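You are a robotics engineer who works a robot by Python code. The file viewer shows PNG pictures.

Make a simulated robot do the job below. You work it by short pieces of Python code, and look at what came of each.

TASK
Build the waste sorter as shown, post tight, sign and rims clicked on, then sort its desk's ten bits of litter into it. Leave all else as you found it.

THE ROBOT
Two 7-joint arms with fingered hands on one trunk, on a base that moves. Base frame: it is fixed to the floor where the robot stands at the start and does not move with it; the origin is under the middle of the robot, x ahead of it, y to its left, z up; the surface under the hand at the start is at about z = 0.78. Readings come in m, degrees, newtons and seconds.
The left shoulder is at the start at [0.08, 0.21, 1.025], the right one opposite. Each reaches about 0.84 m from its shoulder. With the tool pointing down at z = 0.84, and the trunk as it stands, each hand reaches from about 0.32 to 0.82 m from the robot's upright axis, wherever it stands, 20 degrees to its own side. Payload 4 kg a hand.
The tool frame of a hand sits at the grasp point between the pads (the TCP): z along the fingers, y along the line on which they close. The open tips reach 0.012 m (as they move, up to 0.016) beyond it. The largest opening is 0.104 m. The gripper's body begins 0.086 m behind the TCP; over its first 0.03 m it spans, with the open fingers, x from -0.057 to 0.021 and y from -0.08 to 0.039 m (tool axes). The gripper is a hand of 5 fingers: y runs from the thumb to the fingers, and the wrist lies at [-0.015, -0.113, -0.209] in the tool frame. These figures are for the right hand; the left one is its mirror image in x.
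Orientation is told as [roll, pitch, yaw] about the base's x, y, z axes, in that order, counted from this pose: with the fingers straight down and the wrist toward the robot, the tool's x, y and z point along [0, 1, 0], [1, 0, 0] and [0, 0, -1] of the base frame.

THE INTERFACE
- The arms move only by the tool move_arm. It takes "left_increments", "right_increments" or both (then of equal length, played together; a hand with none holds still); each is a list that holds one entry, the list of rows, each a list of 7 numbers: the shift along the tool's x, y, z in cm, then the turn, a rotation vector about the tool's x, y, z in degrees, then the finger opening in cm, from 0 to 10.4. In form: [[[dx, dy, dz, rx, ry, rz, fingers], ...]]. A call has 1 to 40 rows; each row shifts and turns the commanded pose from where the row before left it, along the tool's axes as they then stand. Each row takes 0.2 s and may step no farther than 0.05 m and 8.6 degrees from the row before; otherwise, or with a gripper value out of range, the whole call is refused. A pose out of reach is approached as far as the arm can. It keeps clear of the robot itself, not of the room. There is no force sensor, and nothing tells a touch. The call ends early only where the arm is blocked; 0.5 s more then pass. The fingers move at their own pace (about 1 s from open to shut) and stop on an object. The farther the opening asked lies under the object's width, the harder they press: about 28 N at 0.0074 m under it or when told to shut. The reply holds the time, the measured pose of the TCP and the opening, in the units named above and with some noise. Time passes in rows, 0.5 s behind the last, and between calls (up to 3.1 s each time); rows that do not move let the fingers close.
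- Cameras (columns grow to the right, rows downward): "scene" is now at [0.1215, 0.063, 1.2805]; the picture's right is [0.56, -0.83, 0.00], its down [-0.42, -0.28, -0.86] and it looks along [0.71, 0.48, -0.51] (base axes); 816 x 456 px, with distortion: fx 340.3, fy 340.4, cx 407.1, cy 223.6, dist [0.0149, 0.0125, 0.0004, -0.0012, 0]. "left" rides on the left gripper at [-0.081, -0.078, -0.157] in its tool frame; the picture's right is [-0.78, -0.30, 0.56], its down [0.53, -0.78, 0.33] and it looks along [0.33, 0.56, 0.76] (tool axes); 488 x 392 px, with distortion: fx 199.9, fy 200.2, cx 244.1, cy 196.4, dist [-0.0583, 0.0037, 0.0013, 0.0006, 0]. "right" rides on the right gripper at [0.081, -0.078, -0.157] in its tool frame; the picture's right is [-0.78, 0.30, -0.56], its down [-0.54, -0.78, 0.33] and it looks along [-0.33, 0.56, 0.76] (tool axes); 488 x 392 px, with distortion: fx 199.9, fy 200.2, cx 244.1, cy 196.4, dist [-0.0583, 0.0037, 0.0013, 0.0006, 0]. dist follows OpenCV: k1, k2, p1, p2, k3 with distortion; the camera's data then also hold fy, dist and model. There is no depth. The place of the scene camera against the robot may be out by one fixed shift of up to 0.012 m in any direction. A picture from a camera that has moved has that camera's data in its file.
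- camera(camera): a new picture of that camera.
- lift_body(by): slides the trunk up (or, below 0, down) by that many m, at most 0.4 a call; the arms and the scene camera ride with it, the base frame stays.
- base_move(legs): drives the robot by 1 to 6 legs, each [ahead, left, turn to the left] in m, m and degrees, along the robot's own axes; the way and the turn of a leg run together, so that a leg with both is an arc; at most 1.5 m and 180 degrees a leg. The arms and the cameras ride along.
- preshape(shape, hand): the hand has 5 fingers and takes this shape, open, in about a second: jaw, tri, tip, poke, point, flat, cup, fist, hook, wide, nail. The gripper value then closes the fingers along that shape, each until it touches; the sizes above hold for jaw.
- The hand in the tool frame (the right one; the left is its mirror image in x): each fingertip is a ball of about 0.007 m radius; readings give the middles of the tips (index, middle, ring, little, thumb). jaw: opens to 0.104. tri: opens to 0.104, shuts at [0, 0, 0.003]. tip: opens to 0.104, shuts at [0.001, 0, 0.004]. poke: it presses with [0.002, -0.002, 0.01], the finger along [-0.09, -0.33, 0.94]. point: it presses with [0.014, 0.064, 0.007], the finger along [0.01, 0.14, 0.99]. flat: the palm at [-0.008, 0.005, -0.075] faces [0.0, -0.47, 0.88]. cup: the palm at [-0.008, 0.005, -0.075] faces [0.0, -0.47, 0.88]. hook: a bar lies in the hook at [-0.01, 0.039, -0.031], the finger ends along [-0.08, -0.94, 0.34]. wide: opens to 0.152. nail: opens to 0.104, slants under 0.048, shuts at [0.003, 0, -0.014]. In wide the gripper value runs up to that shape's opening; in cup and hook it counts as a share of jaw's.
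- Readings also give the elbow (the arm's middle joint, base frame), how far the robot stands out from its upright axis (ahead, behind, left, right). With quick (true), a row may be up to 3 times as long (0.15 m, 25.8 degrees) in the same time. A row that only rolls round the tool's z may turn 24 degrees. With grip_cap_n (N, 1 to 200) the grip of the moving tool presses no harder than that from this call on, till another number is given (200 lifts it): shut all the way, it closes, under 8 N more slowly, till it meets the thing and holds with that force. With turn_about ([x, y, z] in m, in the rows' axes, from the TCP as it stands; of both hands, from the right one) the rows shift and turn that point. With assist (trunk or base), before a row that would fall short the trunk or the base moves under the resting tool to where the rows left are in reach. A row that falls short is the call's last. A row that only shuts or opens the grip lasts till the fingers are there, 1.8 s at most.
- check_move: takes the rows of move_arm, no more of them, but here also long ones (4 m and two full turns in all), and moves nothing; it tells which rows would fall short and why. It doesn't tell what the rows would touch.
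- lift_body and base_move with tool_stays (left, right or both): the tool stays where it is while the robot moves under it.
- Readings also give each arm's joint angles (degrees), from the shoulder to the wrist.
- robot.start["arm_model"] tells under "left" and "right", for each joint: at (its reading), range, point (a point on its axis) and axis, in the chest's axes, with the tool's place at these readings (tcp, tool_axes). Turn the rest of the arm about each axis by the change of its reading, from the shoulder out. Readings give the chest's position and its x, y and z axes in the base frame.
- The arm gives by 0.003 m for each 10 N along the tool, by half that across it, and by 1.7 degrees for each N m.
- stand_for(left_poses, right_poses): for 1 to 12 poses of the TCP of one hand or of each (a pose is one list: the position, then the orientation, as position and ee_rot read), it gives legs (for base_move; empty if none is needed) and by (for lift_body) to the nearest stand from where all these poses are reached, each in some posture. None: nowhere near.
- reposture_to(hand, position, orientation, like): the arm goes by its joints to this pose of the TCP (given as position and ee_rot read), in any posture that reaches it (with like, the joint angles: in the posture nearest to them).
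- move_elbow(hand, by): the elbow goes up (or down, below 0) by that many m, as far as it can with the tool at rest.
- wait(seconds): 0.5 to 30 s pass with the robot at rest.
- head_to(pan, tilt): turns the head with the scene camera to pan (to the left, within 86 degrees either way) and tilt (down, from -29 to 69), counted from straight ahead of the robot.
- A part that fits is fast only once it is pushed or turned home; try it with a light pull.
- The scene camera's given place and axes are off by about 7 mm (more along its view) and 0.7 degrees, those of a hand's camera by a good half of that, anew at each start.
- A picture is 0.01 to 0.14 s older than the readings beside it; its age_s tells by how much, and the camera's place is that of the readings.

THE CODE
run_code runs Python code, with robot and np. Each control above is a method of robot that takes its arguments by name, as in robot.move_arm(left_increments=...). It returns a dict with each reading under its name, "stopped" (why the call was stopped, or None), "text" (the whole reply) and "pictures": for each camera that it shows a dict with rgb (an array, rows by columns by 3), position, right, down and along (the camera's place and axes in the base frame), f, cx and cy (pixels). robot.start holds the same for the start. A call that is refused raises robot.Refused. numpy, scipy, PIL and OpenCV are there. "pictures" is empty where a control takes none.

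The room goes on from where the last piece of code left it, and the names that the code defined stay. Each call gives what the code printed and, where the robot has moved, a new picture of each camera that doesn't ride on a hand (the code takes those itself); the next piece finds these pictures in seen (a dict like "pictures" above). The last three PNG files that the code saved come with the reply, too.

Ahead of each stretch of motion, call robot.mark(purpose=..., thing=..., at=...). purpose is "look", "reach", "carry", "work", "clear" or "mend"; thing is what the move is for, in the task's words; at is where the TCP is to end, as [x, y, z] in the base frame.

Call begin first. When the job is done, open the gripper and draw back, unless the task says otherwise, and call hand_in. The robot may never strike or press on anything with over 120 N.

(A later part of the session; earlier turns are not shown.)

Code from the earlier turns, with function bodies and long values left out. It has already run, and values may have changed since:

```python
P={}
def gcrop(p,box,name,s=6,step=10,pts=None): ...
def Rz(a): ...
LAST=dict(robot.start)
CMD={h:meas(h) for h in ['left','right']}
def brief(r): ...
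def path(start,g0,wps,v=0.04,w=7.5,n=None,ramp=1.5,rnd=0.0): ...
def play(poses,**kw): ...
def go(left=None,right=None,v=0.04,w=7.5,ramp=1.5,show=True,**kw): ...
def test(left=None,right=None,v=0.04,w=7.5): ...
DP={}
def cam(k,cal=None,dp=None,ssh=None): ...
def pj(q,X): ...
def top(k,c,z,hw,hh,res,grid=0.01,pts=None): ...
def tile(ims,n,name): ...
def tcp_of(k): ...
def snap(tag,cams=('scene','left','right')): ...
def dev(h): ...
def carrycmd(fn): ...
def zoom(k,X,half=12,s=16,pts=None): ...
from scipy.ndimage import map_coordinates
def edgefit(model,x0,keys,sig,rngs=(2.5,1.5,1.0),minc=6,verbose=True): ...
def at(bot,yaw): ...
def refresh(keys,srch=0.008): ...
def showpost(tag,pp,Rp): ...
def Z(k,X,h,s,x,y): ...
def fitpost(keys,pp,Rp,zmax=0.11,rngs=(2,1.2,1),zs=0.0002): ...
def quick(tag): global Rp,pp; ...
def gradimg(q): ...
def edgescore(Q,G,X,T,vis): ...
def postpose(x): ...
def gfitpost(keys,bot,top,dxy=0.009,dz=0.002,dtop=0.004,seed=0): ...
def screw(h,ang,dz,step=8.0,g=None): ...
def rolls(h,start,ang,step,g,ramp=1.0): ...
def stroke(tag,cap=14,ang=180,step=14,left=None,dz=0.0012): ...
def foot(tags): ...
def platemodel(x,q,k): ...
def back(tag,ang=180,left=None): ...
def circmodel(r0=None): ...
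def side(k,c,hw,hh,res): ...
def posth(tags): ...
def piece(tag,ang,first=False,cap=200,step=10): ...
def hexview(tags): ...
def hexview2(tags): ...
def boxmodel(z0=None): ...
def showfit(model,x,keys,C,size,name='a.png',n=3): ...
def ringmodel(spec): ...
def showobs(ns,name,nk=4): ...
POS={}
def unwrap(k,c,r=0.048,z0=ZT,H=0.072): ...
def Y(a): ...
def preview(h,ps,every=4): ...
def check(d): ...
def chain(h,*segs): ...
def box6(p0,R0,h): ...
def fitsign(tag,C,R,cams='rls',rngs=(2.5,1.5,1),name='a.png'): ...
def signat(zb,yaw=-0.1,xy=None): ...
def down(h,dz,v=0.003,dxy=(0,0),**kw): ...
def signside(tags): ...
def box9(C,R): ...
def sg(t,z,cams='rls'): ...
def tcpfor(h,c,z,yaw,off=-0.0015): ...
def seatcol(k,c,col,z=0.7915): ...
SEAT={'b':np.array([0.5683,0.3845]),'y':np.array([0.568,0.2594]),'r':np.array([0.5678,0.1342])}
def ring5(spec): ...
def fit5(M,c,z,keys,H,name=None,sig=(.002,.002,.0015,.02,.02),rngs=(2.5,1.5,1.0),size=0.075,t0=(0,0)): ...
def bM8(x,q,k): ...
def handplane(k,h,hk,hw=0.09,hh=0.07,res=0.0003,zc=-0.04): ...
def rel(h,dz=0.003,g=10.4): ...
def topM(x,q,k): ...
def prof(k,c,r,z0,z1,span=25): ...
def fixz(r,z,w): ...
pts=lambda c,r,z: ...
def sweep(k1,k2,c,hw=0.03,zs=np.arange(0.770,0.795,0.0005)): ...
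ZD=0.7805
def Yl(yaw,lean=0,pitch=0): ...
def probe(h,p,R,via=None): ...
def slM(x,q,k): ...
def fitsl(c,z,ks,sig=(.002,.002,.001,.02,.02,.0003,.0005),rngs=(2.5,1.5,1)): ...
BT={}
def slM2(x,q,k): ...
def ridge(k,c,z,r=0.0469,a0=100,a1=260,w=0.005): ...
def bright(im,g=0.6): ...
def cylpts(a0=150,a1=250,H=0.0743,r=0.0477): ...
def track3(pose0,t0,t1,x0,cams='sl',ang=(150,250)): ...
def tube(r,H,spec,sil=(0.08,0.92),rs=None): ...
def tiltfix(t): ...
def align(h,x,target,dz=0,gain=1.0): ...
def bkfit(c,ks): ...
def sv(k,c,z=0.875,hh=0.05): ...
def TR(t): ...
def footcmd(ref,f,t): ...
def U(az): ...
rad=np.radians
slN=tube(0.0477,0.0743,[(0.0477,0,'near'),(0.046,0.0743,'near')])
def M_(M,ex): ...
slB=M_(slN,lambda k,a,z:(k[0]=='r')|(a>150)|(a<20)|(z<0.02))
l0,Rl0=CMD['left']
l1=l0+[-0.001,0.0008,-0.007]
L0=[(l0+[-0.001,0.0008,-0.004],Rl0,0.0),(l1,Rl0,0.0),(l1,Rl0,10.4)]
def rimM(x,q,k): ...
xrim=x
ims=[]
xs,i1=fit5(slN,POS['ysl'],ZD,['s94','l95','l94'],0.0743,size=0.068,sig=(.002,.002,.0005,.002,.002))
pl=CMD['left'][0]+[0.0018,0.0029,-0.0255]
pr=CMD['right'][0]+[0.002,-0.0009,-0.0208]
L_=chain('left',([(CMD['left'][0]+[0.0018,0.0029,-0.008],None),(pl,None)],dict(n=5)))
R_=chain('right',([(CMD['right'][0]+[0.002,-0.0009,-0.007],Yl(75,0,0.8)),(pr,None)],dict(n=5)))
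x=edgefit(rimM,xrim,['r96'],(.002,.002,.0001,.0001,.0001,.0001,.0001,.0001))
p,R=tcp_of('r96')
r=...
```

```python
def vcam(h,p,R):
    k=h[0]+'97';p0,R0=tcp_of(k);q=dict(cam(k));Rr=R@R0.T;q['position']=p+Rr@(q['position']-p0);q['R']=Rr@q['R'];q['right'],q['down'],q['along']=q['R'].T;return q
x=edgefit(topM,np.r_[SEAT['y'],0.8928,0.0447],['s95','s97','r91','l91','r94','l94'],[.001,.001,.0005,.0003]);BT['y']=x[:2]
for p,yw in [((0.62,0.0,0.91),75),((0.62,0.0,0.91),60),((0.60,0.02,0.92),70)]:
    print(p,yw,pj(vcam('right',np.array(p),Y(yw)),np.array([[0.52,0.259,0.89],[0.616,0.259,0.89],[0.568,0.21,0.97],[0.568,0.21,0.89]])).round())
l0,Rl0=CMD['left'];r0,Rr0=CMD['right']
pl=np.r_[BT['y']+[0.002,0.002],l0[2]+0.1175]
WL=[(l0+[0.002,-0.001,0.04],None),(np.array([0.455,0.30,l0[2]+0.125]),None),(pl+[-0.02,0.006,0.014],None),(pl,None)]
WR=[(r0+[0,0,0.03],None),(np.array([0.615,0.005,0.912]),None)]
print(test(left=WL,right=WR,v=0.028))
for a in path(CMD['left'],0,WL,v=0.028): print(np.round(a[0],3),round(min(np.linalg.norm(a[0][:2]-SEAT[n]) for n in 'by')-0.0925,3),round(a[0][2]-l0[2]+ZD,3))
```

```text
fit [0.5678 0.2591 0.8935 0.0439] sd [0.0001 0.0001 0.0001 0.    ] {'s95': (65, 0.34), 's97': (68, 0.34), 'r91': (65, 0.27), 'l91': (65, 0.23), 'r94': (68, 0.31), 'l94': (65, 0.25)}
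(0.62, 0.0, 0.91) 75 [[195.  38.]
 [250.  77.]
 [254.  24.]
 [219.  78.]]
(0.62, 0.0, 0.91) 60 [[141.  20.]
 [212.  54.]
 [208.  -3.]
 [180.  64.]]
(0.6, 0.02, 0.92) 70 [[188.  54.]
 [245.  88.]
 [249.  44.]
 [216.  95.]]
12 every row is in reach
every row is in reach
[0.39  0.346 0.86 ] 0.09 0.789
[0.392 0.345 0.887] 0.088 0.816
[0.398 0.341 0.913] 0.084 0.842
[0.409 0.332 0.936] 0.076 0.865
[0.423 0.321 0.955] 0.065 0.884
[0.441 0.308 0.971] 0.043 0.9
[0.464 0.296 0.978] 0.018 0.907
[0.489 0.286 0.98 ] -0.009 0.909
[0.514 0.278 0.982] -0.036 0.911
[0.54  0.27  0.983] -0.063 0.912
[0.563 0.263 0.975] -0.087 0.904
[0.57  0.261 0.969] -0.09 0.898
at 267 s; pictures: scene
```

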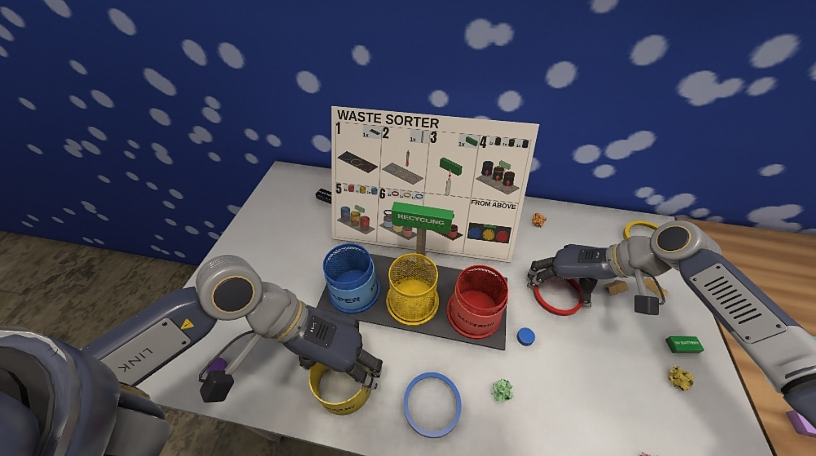

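```python
pl=pl+[0,0,0.001]
WL=[(l0+[0.002,-0.001,0.04],None),(np.array([0.455,0.30,l0[2]+0.13]),None),(pl+[-0.02,0.006,0.016],None),(pl,None)]
robot.mark(purpose='carry',thing='yellow sleeve (left) and red rim (right)',at=list(pl))
go(left=WL,right=WR,v=0.028,ramp=2)
snap('98');refresh(['s98','l98','r98']);print(dev('left'),dev('right'),LAST['left_fingertips'],LAST['right_fingertips'])
slY=M_(slN,lambda k,a,z:(k[0]=='r')|((a>110)&(a<250))|(z<0.02))
xs,i1=fit5(slY,BT['y'],0.899,['s98','l98','r98'],0.0743,size=0.068,sig=(.003,.003,.003,.04,.04),rngs=(3,2,1.5,1))
tile(i1+[sv('r98',BT['y'],0.89,0.06),P['l98']['rgb'],P['r98']['rgb']],3,'a.png')
```

```text
t 270.4 stopped None rows 13 chest [0.1281, 0.1815, 1.2052]
  left [0.5689, 0.258, 0.97] [0.1, 0.4, -89.9] open 0.0905 err mm [-0.9 -3.1  0. ] deg [ 0.4 -0.1  0.1] q [ 43.  70. -76.  96. -85.  77. 138.] elb [0.3961, 0.5983, 1.0947]
  right [0.6133, 0.0036, 0.9141] [-0.1, -0.6, 74.9] open 0.0933 err mm [-1.7 -1.4  2.1] deg [-0.2 -0.  -0.1] q [ 56.  67. -82.  87.  94. -70. -50.] elb [0.3411, -0.265, 1.0858]
  * left joints allow a turn about the tool's z of [260.0, -30.0]
  * right joints allow a turn about the tool's z of [190.0, -130.0]
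s98 20 [-0.   0.1 -0. ] [-0.    0.   -0.01] | l98 6 [-0.1 -0.1  0.1] [-0.06 -0.01 -0.03] | r98 12 [ 0.8 -0.1  0.2] [ 0.01 -0.02 -0.08] | 
(array([-1. , -2.3,  0.2]), array([ 0.4 , -0.17,  0.19])) (array([-0.5, -0.2,  1.1]), array([-0.21, -0.03,  0.01])) [[-0.0092, 0.052, 0.0046], [0.0084, 0.0503, 0.0043], [0.0248, -0.0049, -0.0654], [0.0375, -0.0056, -0.0711], [-0.0002, -0.0513, 0.0028]] [[0.0085, 0.0522, 0.004], [-0.0089, 0.0527, 0.0048], [-0.0257, -0.0041, -0.0666], [-0.0372, -0.005, -0.0706], [0.0002, -0.0542, 0.0026]]
fit [ 0.5667  0.2585  0.8992  0.0099 -0.007 ] sd [0.0001 0.0001 0.0001 0.0016 0.0019] {'s98': (48, 0.24), 'l98': (42, 0.13), 'r98': (55, 0.13)}
  foot [0.5667 0.2585 0.8992] top [0.5674 0.258 ] tilt deg [ 0.57 -0.4 ]
at 270 s; pictures: scene, a.png
```

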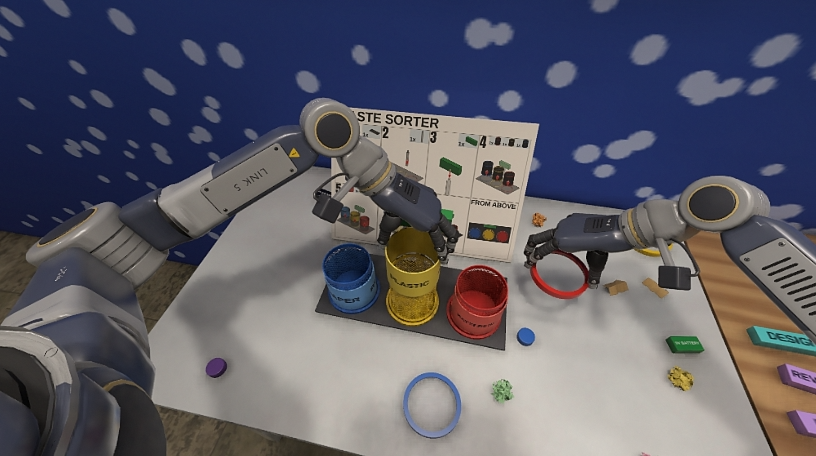

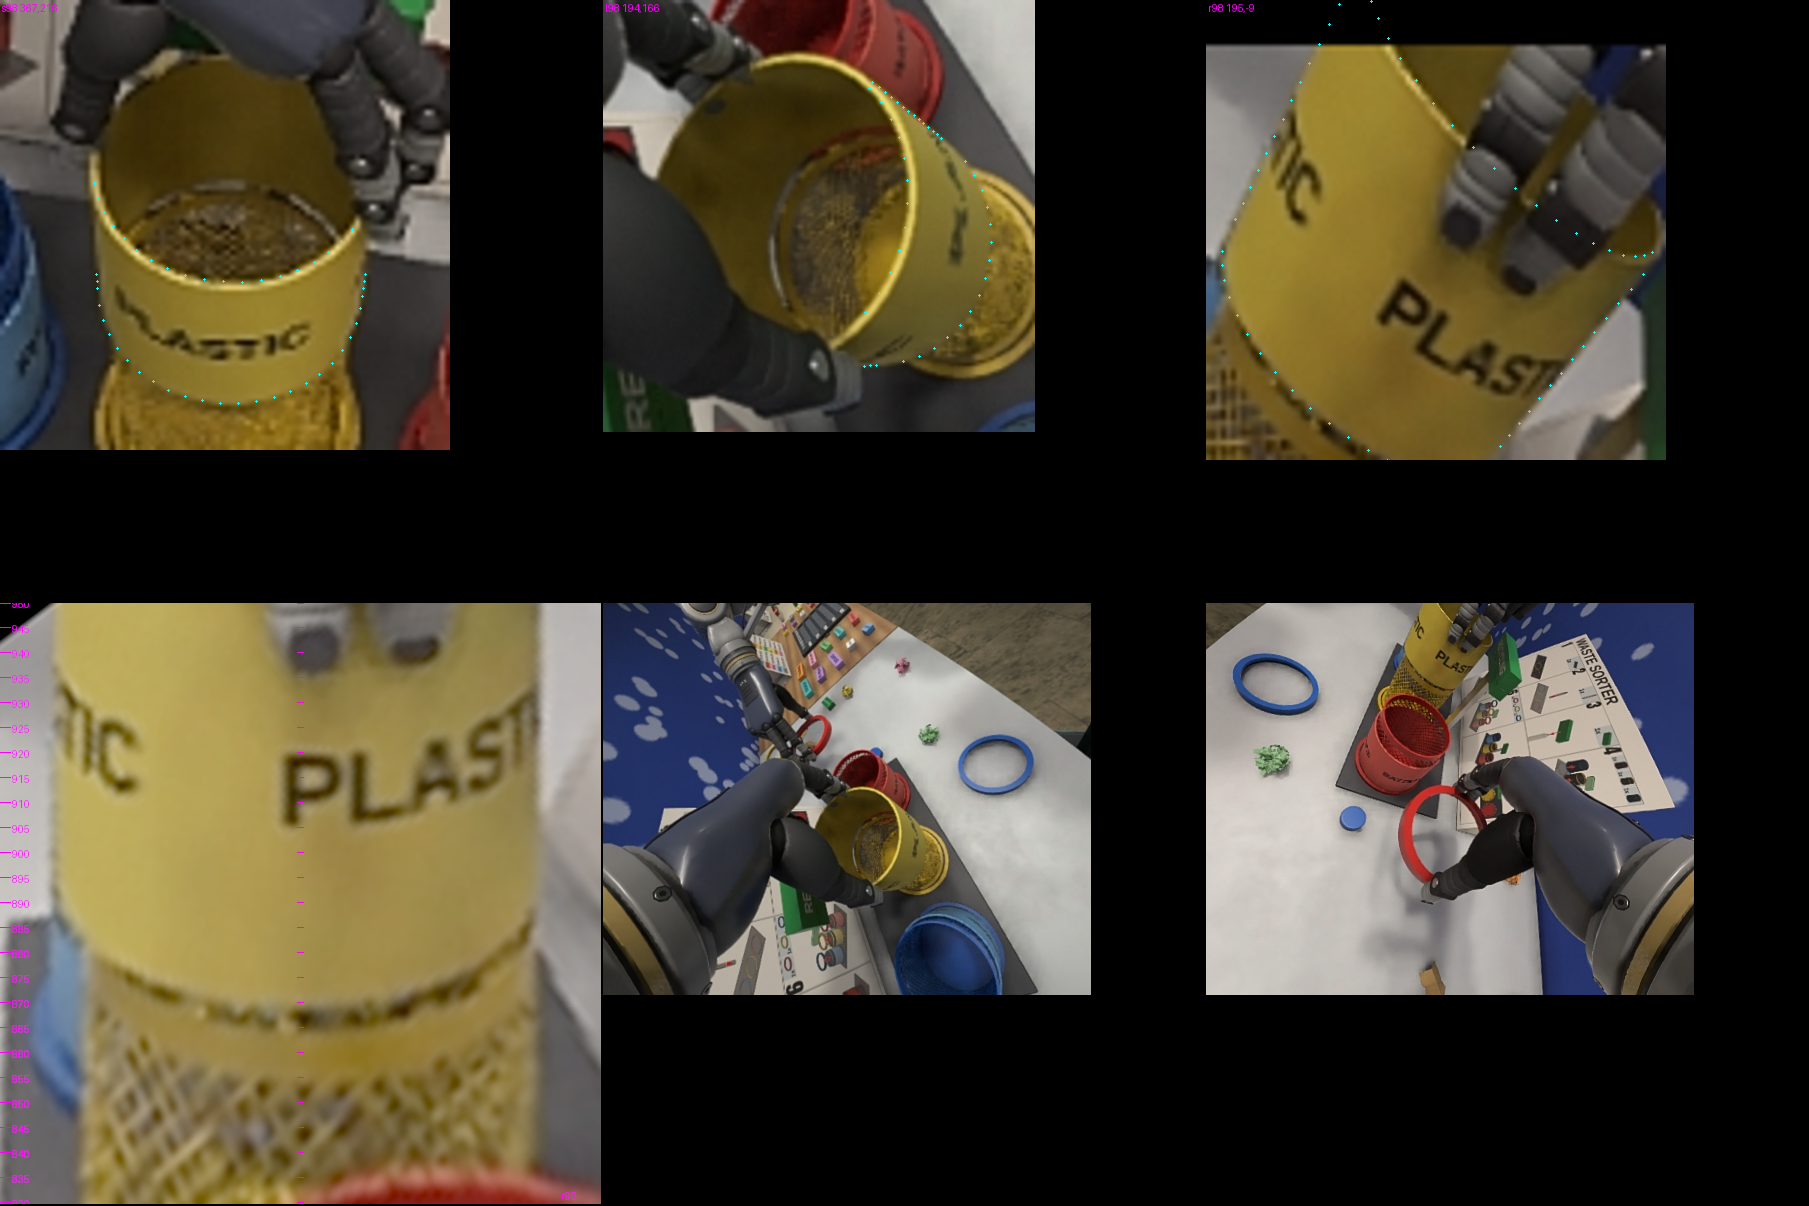

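```python
def btop(c,ks,sil=True):
    M0=tube(0.0446,0.104,[(0.0448,0.104,'far'),(0.0432,0.104,'near')],sil=(0.55,0.88))
    def M(x,q,k): return M0(np.r_[x[:2],0.7888+x[2],0,0],q,k)
    return edgefit(M,np.r_[c,0],ks,(.001,.001,.0005),rngs=(1.5,1,1))
for ks in (['s95','s97','r91','l91'],['s97'],['r91'],['l91'],['l94','r94']): btop((0.5688,0.2588),ks)
def silc(k,c,z0,z1,r):
    q=cam(k);d=np.array(c)-q['position'][:2];D=np.linalg.norm(d);d/=D;Uv=np.array([d[1],-d[0],0]);ss=np.arange(-0.004,0.00401,0.0001);im=q['rgb'].astype(float);out=[]
    hw=r/np.sqrt(1-(r/D)**2)
    for sg_ in(-1,1):
        pr_=0
        for z in np.linspace(z0,z1,15):
            uv=pj(q,np.r_[c,z]+np.outer(sg_*hw+ss,Uv));pr_=pr_+np.stack([map_coordinates(im[...,i],[uv[:,1],uv[:,0]],order=3) for i in range(3)],-1)/15
        g=np.linalg.norm(pr_[6:]-pr_[:-6],axis=1);out.append(round(ss[3+np.argmax(g)]*1000,1))
    print(k,'right dir',Uv[:2].round(2),'edges mm',out,'centre',np.mean(out).round(2))
silc('r98',BT['y'],0.845,0.865,0.0446);silc('r98',BT['y'],0.895,0.925,0.0477)
tile([bright(top(k,BT['y'],0.8928,0.056,0.056,0.0002,pts=pts((0.569,0.2587),0.0448,0))) for k in ['s97','l91','r91','s98','l98','r98']],3,'a.png')
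```

```text
fit [ 0.5686  0.2587 -0.0013] sd [0.0001 0.0001 0.0001] {'s95': (73, 0.3), 's97': (76, 0.32), 'r91': (74, 0.17), 'l91': (70, 0.33)}
fit [ 0.5669  0.2585 -0.0002] sd [0.0003 0.0001 0.0004] {'s97': (75, 0.16)}
fit [ 0.5684  0.2584 -0.0006] sd [0.0002 0.0001 0.0003] {'r91': (73, 0.14)}
fit [0.5693 0.2586 0.0001] sd [0.0001 0.0002 0.0003] {'l91': (70, 0.14)}
fit [ 0.569   0.2589 -0.0002] sd [0.0001 0.0001 0.0001] {'l94': (72, 0.24), 'r94': (73, 0.36)}
r98 right dir [ 0.99 -0.17] edges mm [np.float64(1.4), np.float64(1.9)] centre 1.65
r98 right dir [ 0.99 -0.17] edges mm [np.float64(-1.8), np.float64(-0.4)] centre -1.1
at 270 s; pictures: a.png
```

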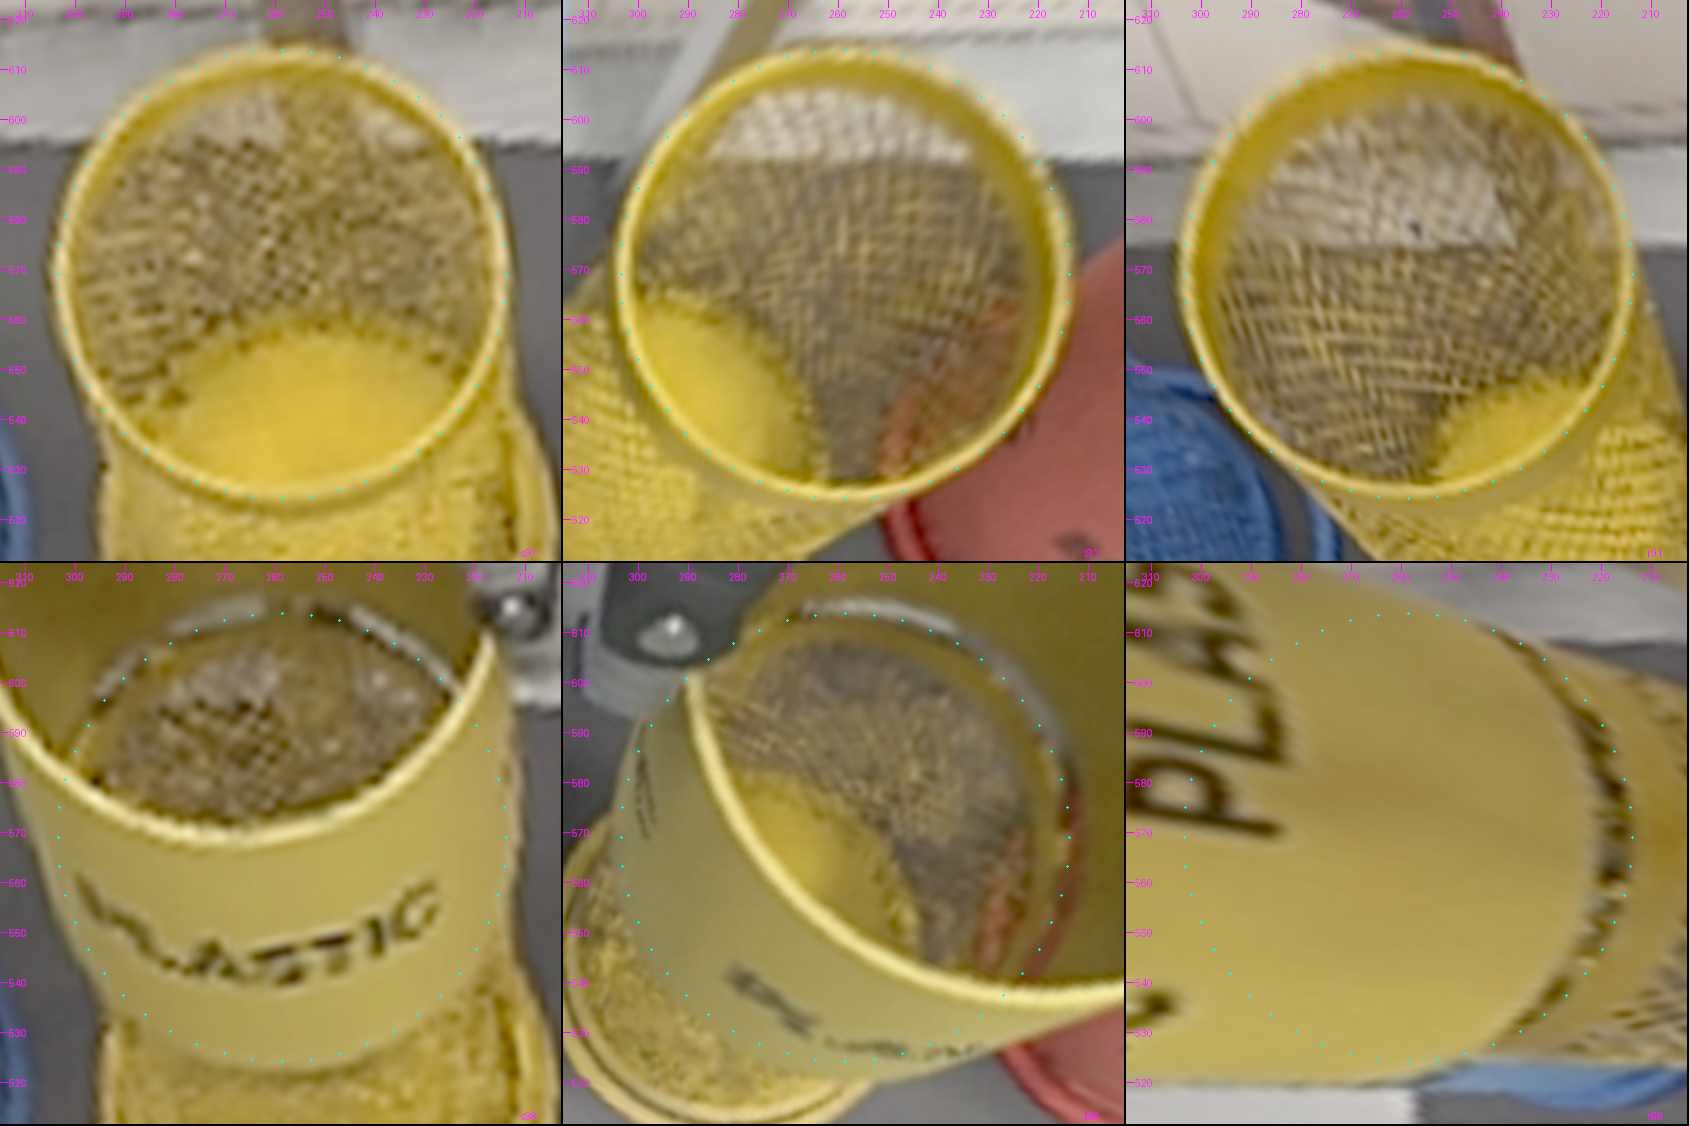

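```python
BT['y']=np.array([0.569,0.2586]);c=BT['y'];u=U(-90)
refL=((CMD['left'][0].copy(),CMD['left'][1].copy()),xs.copy())
Ls=[(np.r_[(c+xs[:2])/2,0.8982],rad(1.2)*u),(np.r_[c+0.0004*u,0.8968],rad(2)*u),(np.r_[c+0.0005*u,0.8958],rad(2)*u)]
L_=[footcmd(refL,f,t)+(0.0,) for f,t in Ls]
robot.mark(purpose='carry',thing='yellow sleeve',at=list(L_[-1][0]))
r=play({'left':L_});snap('99');refresh(['s99','l99','r99']);print(dev('left'))
xs,i1=fit5(slY,c,0.8958,['s99','l99','r99'],0.0743,size=0.068,sig=(.003,.003,.003,.04,.04),rngs=(2,1.5,1),t0=rad(2)*u)
silc('r99',c,0.845,0.865,0.0446);silc('r99',c,0.893,0.915,0.0477)
tile([sv('r99',c,0.89,0.05),sv('s99',c,0.87,0.07)],2,'a.png')
```

```text
s99 20 [-0.   0.1 -0.1] [-0.  0. -0.] | l99 6 [0.3 0.1 0.4] [-0.07 -0.05  0.07] | r99 12 [ 0.8 -0.1  0.2] [ 0.01 -0.02 -0.08] | 
(array([-0.9, -1.9, -0.6]), array([ 0.32, -0.  ,  0.08]))
fit [ 0.5695  0.2588  0.8954  0.002  -0.0344] sd [0.0001 0.0001 0.0001 0.0017 0.0019] {'s99': (46, 0.15), 'l99': (41, 0.13), 'r99': (57, 0.13)}
  foot [0.5695 0.2588 0.8954] top [0.5696 0.2563] tilt deg [ 0.12 -1.97]
r99 right dir [ 0.99 -0.17] edges mm [np.float64(0.2), np.float64(0.6)] centre 0.4
r99 right dir [ 0.99 -0.17] edges mm [np.float64(-2.7), np.float64(0.7)] centre -1.0
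at 271 s; pictures: scene, a.png
```

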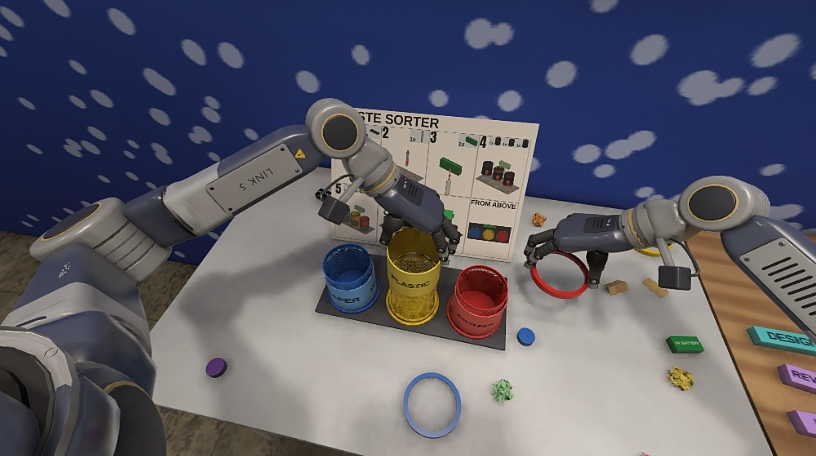

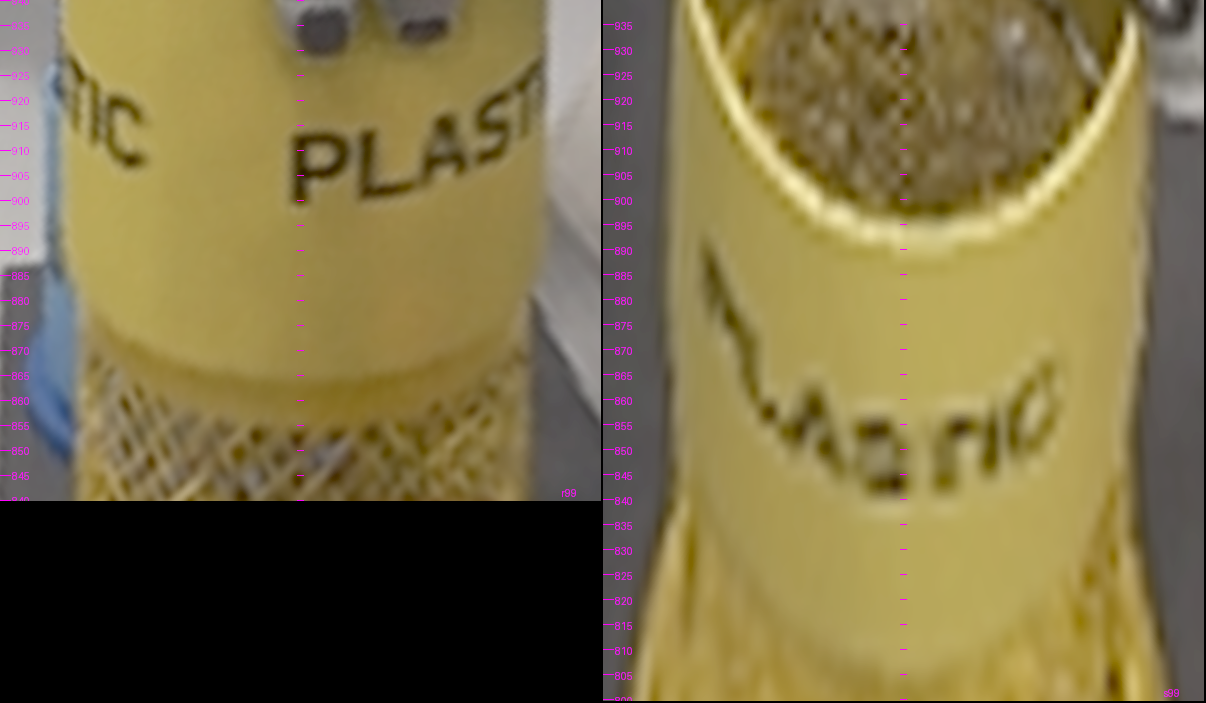

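```python
refL=((CMD['left'][0].copy(),CMD['left'][1].copy()),xs.copy());c=BT['y']+[0.0003,0]
Ls=[(np.r_[c+0.0005*u,0.8938],rad(2)*u),(np.r_[c+0.0004*u,0.8922],rad(2)*u),(np.r_[c-0.0007*u,0.8916],rad(2)*u),(np.r_[c-0.001*u,0.890],rad(1.8)*u),(np.r_[c-0.0008*u,0.887],rad(1.0)*u),(np.r_[c-0.0004*u,0.884],rad(0.3)*u)]
L_=[footcmd(refL,f,t)+(0.0,) for f,t in Ls]
robot.mark(purpose='carry',thing='yellow sleeve',at=list(L_[-1][0]))
r=play({'left':L_});snap('100');refresh(['s100','l100','r100']);print(dev('left'))
xs,i1=fit5(slY,c,0.885,['s100','l100','r100'],0.0743,size=0.068,sig=(.003,.003,.003,.04,.04),rngs=(3,2,1.5,1))
tile([sv('r100',c,0.88,0.05),sv('s100',c,0.86,0.07)],2,'a.png')
```

```text
s100 20 [-0.   0.1 -0.1] [-0.  0. -0.] | l100 6 [0.5 0.1 0. ] [ 0.04 -0.02  0.1 ] | r100 12 [ 0.8 -0.1  0.2] [ 0.01 -0.02 -0.08] | 
(array([-2.3, -1. ,  0.2]), array([ 0.08, -0.17,  0.12]))
fit [ 0.5702  0.2594  0.8836 -0.0088  0.005 ] sd [0.0001 0.0001 0.0001 0.002  0.0021] {'s100': (55, 0.24), 'l100': (31, 0.61), 'r100': (63, 0.14)}
  foot [0.5702 0.2594 0.8836] top [0.5696 0.2597] tilt deg [-0.5   0.29]
at 273 s; pictures: scene, a.png
```

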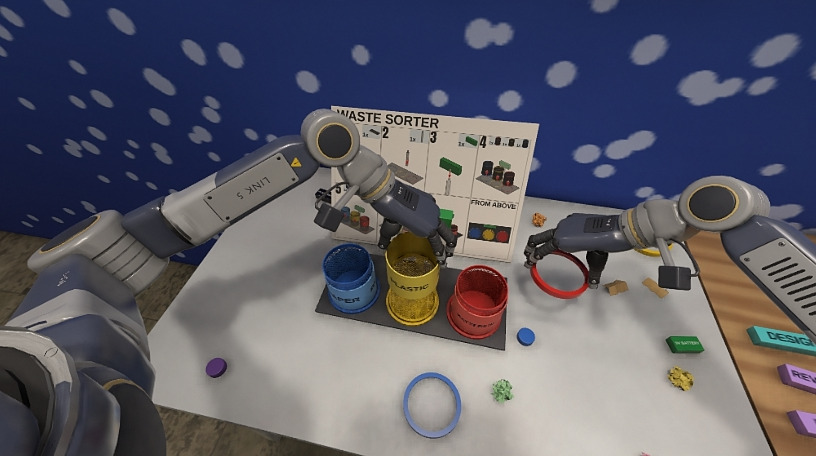

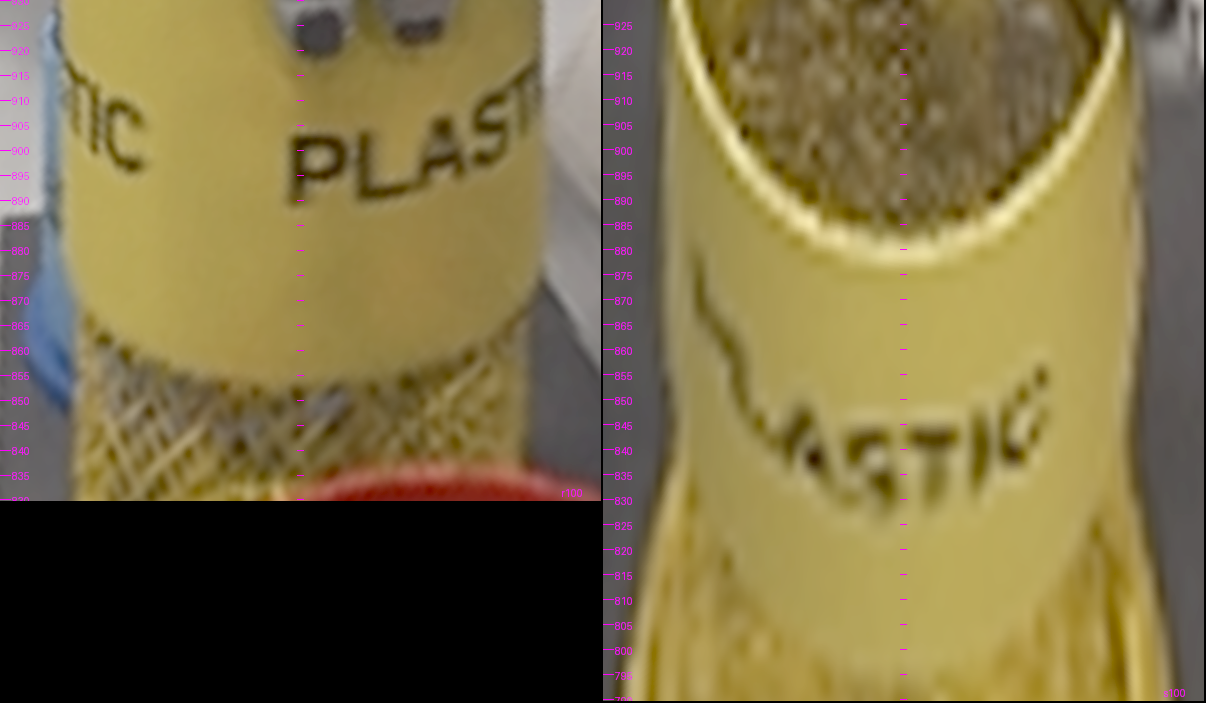

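```python
refL=((CMD['left'][0].copy(),CMD['left'][1].copy()),xs.copy())
p1,R1=footcmd(refL,np.r_[0.5688,0.259,0.872],np.zeros(2));p2,R2=footcmd(refL,np.r_[0.5685,0.259,0.8065],np.zeros(2))
L0=chain('left',([(p1,R1),(p2,R2)],dict(v=0.014,ramp=2)),10.4)
x=edgefit(rimM,np.r_[POS['brim'],ZD,0,0,0.049,0.0115,0.0415],['s100','l100','r100','l95'],(.002,.002,.0005,.001,.001,.0003,.0003,.0003));POS['brim']=x[:2];xbr=x
pl=np.r_[POS['brim']+[0.002,0.002],0.812]
L1=path((p2,R2),10.4,[(p2+[-0.002,0,0.05],None),(np.array([0.45,0.21,0.905]),Y(-96)),(pl+[0.004,0.002,0.03],Y(-100)),(pl,Y(-100))],v=0.03,ramp=2)
if check({'left':L0+L1}):
    print([np.round(a[0],3) for a in L1]);preview('left',L1,5)
    robot.mark(purpose='carry',thing='yellow sleeve',at=list(p2))
    r=play({'left':L0[:-1]});print(dev('left'))
    if dev('left')[0][2]<4:
        robot.mark(purpose='clear',thing='yellow sleeve',at=list(p2))
        play({'left':L0[-1:]})
        robot.mark(purpose='reach',thing='blue rim',at=list(pl))
        r=play({'left':L1});brief(r)
    snap('101');refresh(['s101','l101','r101']);print(dev('left'),dev('right'))
    tile([P['l101']['rgb'],P['r101']['rgb']],2,'a.png')
```

```text
fit [0.3887 0.1895 0.7799 0.0001 0.     0.049  0.0114 0.0416] sd [0.0001 0.0001 0.0002 0.001  0.0009 0.0001 0.0002 0.0001] {'s100': (63, 0.14), 'l100': (67, 0.37), 'r100': (67, 0.26), 'l95': (62, 0.13)}
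21 every row is in reach
[array([0.57 , 0.26 , 0.886]), array([0.57 , 0.26 , 0.908]), array([0.559, 0.257, 0.927]), array([0.532, 0.245, 0.923]), array([0.505, 0.233, 0.919]), array([0.478, 0.221, 0.913]), array([0.451, 0.21 , 0.905]), array([0.427, 0.203, 0.89 ]), array([0.407, 0.197, 0.868]), array([0.395, 0.193, 0.842]), array([0.391, 0.192, 0.819]), array([0.391, 0.191, 0.812])]
  l [0.57  0.26  0.886] [ 45.  60. -84.  90. -92.  71. 129.] 0.0 elb [0.38 0.59 1.06] wr [0.58 0.37 1.1 ]
  l [0.478 0.221 0.913] [ 47.  60. -88. 110. -97.  71. 143.] 0.0 elb [0.37 0.59 1.06] wr [0.5  0.33 1.12]
  l [0.391 0.192 0.819] [  53.   48. -112.  114. -115.   59.  143.] 0.0 elb [0.33 0.58 1.01] wr [0.43 0.3  1.03]
  l [0.391 0.191 0.812] [  54.   48. -113.  113. -115.   59.  142.] 0.0 elb [0.33 0.58 1.01] wr [0.43 0.3  1.02]
(array([-2.4, -2.8,  2.1]), array([-0.04, -0.05,  0.24]))
t 279.8 stopped None | base [0.122, 0.1818, -0.4] chest z 1.2054
  left [0.3891, 0.1887, 0.8114] [0.0, 0.4, -99.9] open 0.1017 tri q [52.6, 48.0, -113.9, 112.9, -116.9, 57.9, 144.3] elb [0.3333, 0.5842, 1.0122]
  right [0.6134, 0.0033, 0.914] [-0.1, -0.6, 74.9] open 0.0939 tri q [55.9, 66.6, -82.3, 86.9, 94.2, -70.4, -50.7] elb [0.3411, -0.265, 1.0858]
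  * left joints allow a turn about the tool's z of [290.0, -30.0]
s101 24 [-0.   0.1 -0.1] [-0.  0. -0.] | l101 few 1
r101 12 [ 0.8 -0.1  0.2] [ 0.01 -0.02 -0.08] | 
(array([-2.4, -2.2, -1.9]), array([0.62, 0.02, 0.09])) (array([-0.4, -0.5,  1.1]), array([-0.2 , -0.04,  0.01]))
at 280 s; pictures: scene, a.png
```

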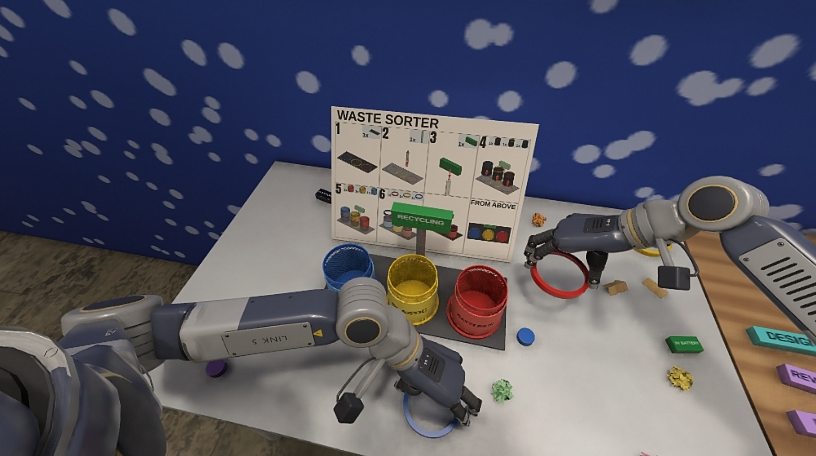

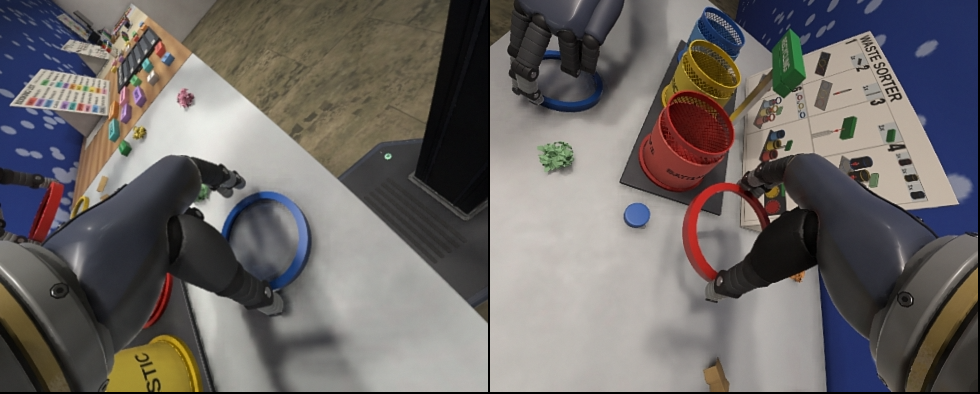

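```python
x=edgefit(rimM,xbr,['l101'],(.002,.002,.0001,.0001,.0001,.0001,.0001,.0001));p,R=tcp_of('l101');print('rim-tcp',x[:2]-p[:2],p,LAST['left_position'],LAST['left_fingertips'])
rim5=ring5([(0.049,0.0115,'far'),(0.049,0,'near'),(0.0415,0.0115,'near')])
xr,i1=fit5(rim5,(0.6138,0.004),0.902,['s101','r101','l98','l100'],0.0115,size=0.055,sig=(.002,.002,.002,.05,.05),rngs=(3,2,1.5,1))
tile(i1,4,'a.png')
for n in 'byr': x=btop(BT[n],['s100','s101','r101']if n!='y' else ['s101','r101'])
x=btop(BT['b'],['s95','s97','s98','l98','l95']);x=btop(BT['r'],['s95','s97','s98','r98','l94','r94'])
```

```text
fit [0.3887 0.1899 0.7799 0.0001 0.     0.0491 0.0114 0.0415] sd [0.0001 0.0001 0.0001 0.0001 0.0001 0.0001 0.0001 0.0001] {'l101': (47, 0.02)}
rim-tcp [0.0005 0.0006] [0.3883 0.1893 0.8101] [0.3891, 0.1887, 0.8114] [[-0.0086, 0.0577, 0.0029], [0.0092, 0.0594, 0.0045], [0.0256, -0.0066, -0.0562], [0.0367, -0.0076, -0.0619], [-0.0003, -0.0596, 0.0018]]
fit [ 0.6157  0.0034  0.9016  0.0258 -0.0137] sd [0.0001 0.0001 0.0001 0.0027 0.002 ] {'s101': (67, 0.24), 'r101': (45, 0.13), 'l98': (63, 0.13), 'l100': (58, 0.23)}
  foot [0.6157 0.0034 0.9016] top [0.616  0.0032] tilt deg [ 1.48 -0.78]
fit [ 0.5678  0.3854 -0.0005] sd [0.0001 0.0001 0.0001] {'s100': (74, 0.26), 's101': (69, 0.25), 'r101': (62, 0.23)}
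fit [0.5683 0.2591 0.0007] sd [0.0001 0.0001 0.0001] {'s101': (67, 0.13), 'r101': (69, 0.14)}
fit [ 0.5684  0.1334 -0.0008] sd [0.0001 0.0001 0.0001] {'s100': (75, 0.21), 's101': (74, 0.22), 'r101': (65, 0.28)}
fit [ 0.5683  0.386  -0.0009] sd [0.0001 0.0001 0.0001] {'s95': (74, 0.31), 's97': (73, 0.21), 's98': (72, 0.22), 'l98': (47, 0.28), 'l95': (35, 0.34)}
fit [ 0.5685  0.1333 -0.0001] sd [0.0001 0.     0.0001] {'s95': (74, 0.21), 's97': (73, 0.24), 's98': (75, 0.23), 'r98': (68, 0.38), 'l94': (57, 0.15), 'r94': (74, 0.19)}
at 280 s; pictures: none, as the robot has not moved
```

```python
BT['b']=np.array([0.5681,0.3857]);BT['r']=np.array([0.5685,0.1333]);BT['y']=np.array([0.5685,0.2589])
pl=CMD['left'][0]+[0.0002,0.0008,-0.0192]
robot.mark(purpose='reach',thing='blue rim',at=list(pl))
L_=chain('left',([(CMD['left'][0]+[0.0002,0.0008,-0.007],Yl(-100,0,1.4)),(pl,None)],dict(n=4)),0.0)
r=play({'left':L_},grip_cap_n=16);print(r['left_position'],dev('left'),r['left_fingertips'])
snap('102');refresh(['s102','r102']);gcrop(P['l102'],(190,150,330,320),'b.png',4)
l0,Rl0=CMD['left'];r0,Rr0=CMD['right']
pl=np.r_[BT['b']+[0.002,0.003],l0[2]+0.118]
refR=((r0.copy(),Rr0.copy()),xr.copy())
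pr,Rr=footcmd(refR,np.r_[BT['r'],0.8985],np.zeros(2));Rr=Rz(-15)@Rr;pr=np.r_[BT['r'],0]+Rz(-15)@(pr-np.r_[BT['r'],0])+[-0.0005,0,0]
WL=[(l0+[0.001,0.001,0.035],None),(np.array([0.435,0.27,l0[2]+0.128]),Yl(-85,0,1.2)),(pl+[-0.02,-0.015,0.016],Yl(-63,0,1.0)),(pl,Yl(-60,0,0.9))]
WR=[(np.array([0.595,0.06,0.928]),None),(pr+[0.003,-0.012,0.013],Rr),(pr,Rr)]
print(test(left=WL,right=WR,v=0.028),pr)
for a in path(CMD['left'],0,WL,v=0.028): print(np.round(a[0],3),round(min(np.linalg.norm(a[0][:2]-SEAT[n]) for n in 'by')-0.11,3),round(a[0][2]-l0[2]+ZD,3))
```

```text
[0.3892, 0.1909, 0.792] (array([-2.4, -2.6, -1.2]), array([0.49, 0.05, 0.16])) [[-0.0088, 0.0509, 0.0042], [0.0087, 0.0517, 0.0033], [0.0256, -0.0077, -0.0561], [0.0358, -0.0078, -0.0633], [-0.0002, -0.0562, 0.004]]
s102 24 [-0.1  0.1 -0. ] [-0.  0. -0.] | r102 12 [ 0.8 -0.1  0.2] [ 0.01 -0.02 -0.08] | 
15 every row is in reach
every row is in reach [0.5676 0.1352 0.9088]
[0.391 0.192 0.801] 0.079 0.789
[0.392 0.193 0.827] 0.078 0.815
[0.395 0.2   0.852] 0.073 0.84
[0.402 0.212 0.874] 0.063 0.862
[0.41  0.228 0.893] 0.051 0.881
[0.42  0.246 0.909] 0.039 0.897
[0.432 0.266 0.92 ] 0.026 0.908
[0.448 0.286 0.923] 0.013 0.91
[0.467 0.304 0.924] 0.001 0.912
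[0.486 0.322 0.925] -0.007 0.913
[0.506 0.338 0.926] -0.033 0.914
[0.526 0.355 0.927] -0.058 0.914
[0.547 0.371 0.927] -0.084 0.914
[0.565 0.385 0.916] -0.106 0.904
[0.57  0.389 0.911] -0.105 0.898
at 282 s; pictures: scene, b.png
```

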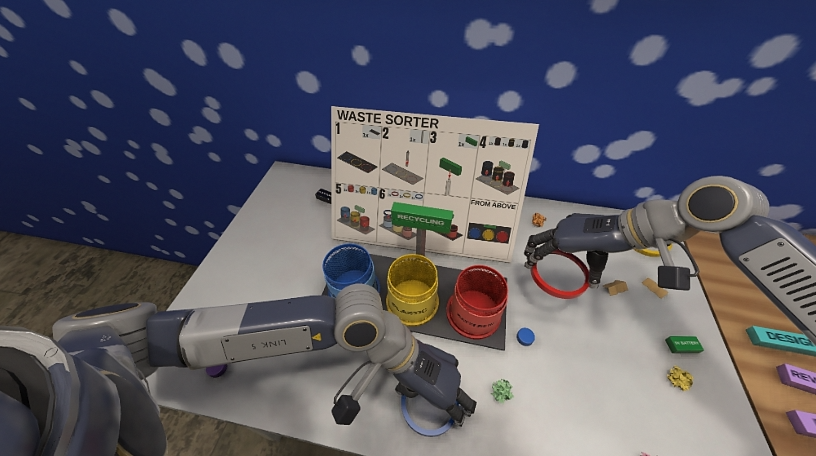

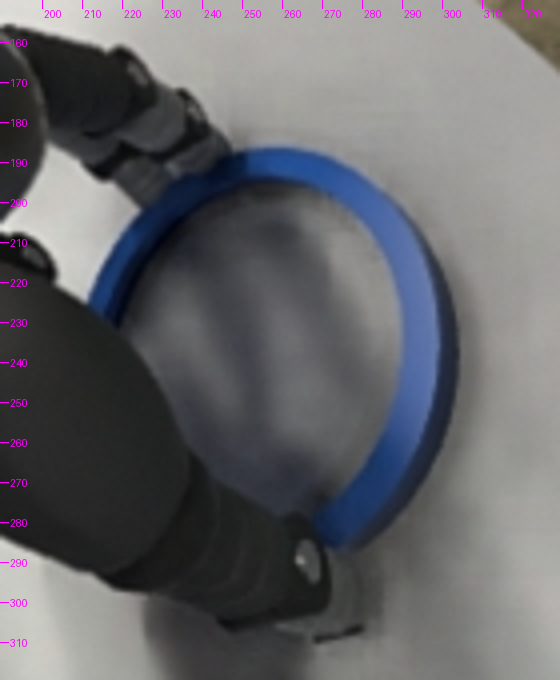

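```python
robot.mark(purpose='carry',thing='blue rim and red rim',at=list(pl))
go(left=WL,right=WR,v=0.028,ramp=2)
snap('103');refresh(['s103','l103','r103']);print(dev('left'),dev('right'),LAST['left_fingertips'],LAST['right_fingertips'])
rimN=ring5([(0.049,0.0115,'far'),(0.049,0.0115,'near'),(0.049,0,'near'),(0.0415,0.0115,'near')])
xl,i1=fit5(rim5,BT['b'],0.8985,['s103','l103','r103'],0.0115,size=0.055,sig=(.002,.002,.002,.05,.05),rngs=(3,2,1.5,1))
xr,i2=fit5(rim5,BT['r'],0.8985,['s103','l103','r103'],0.0115,size=0.055,sig=(.002,.002,.002,.05,.05),rngs=(3,2,1.5,1))
tile([bright(i,0.7) for i in i1+i2],3,'a.png');tile([sv('r103',BT['b'],0.885,0.05),sv('l103',BT['r'],0.885,0.05)],2,'b.png')
```

```text
t 285.7 stopped None rows 15 chest [0.13, 0.1826, 1.2063]
  left [0.5691, 0.3865, 0.9124] [0.2, -0.6, -60.3] open 0.0893 err mm [-1.  -2.2  1.6] deg [ 0.4 -0.  -0.3] q [ 72.  63. -87. 103. -96.  66. 146.] elb [0.2718, 0.651, 1.07]
  right [0.5672, 0.1349, 0.9107] [-1.8, -0.3, 60.0] open 0.0929 err mm [-0.4 -0.3  1.9] deg [-0.2 -0.1 -0. ] q [ 45.  66. -91. 106.  64. -58.   0.] elb [0.3823, -0.2368, 1.0836]
  * left joints allow a turn about the tool's z of [280.0, -20.0]
  * right joints allow a turn about the tool's z of [150.0, -180.0]
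s103 22 [-0.1  0.1 -0. ] [-0.01  0.   -0.  ] | l103 7 [ 0.1  0.8 -0.2] [-0.03  0.    0.05] | r103 7 [ 0.2  0.5 -0.1] [0.03 0.01 0.01] | 
(array([-1.3, -3.5,  1.6]), array([ 0.37, -0.04, -0.14])) (array([-0. , -0.2,  1.7]), array([-0.24, -0.09,  0.06])) [[-0.0089, 0.0504, 0.0041], [0.0087, 0.0517, 0.0033], [0.0255, -0.0044, -0.0657], [0.0375, -0.0051, -0.0689], [0.0001, -0.0551, 0.0031]] [[0.0085, 0.05, 0.0041], [-0.0096, 0.0522, 0.0057], [-0.0257, -0.0041, -0.0666], [-0.0372, -0.005, -0.0706], [0.0007, -0.0548, 0.0032]]
fit [0.5697 0.3882 0.8996 0.0059 0.0155] sd [0.0001 0.0001 0.0001 0.0024 0.002 ] {'s103': (56, 0.19), 'l103': (41, 0.13), 'r103': (65, 0.15)}
  foot [0.5697 0.3882 0.8996] top [0.5698 0.3884] tilt deg [0.34 0.89]
fit [0.568  0.1341 0.899  0.0045 0.0037] sd [0.0001 0.0001 0.0001 0.0024 0.002 ] {'s103': (56, 0.24), 'l103': (62, 0.13), 'r103': (42, 0.12)}
  foot [0.568  0.1341 0.899 ] top [0.568  0.1341] tilt deg [0.26 0.21]
at 286 s; pictures: scene, a.png, b.png
```

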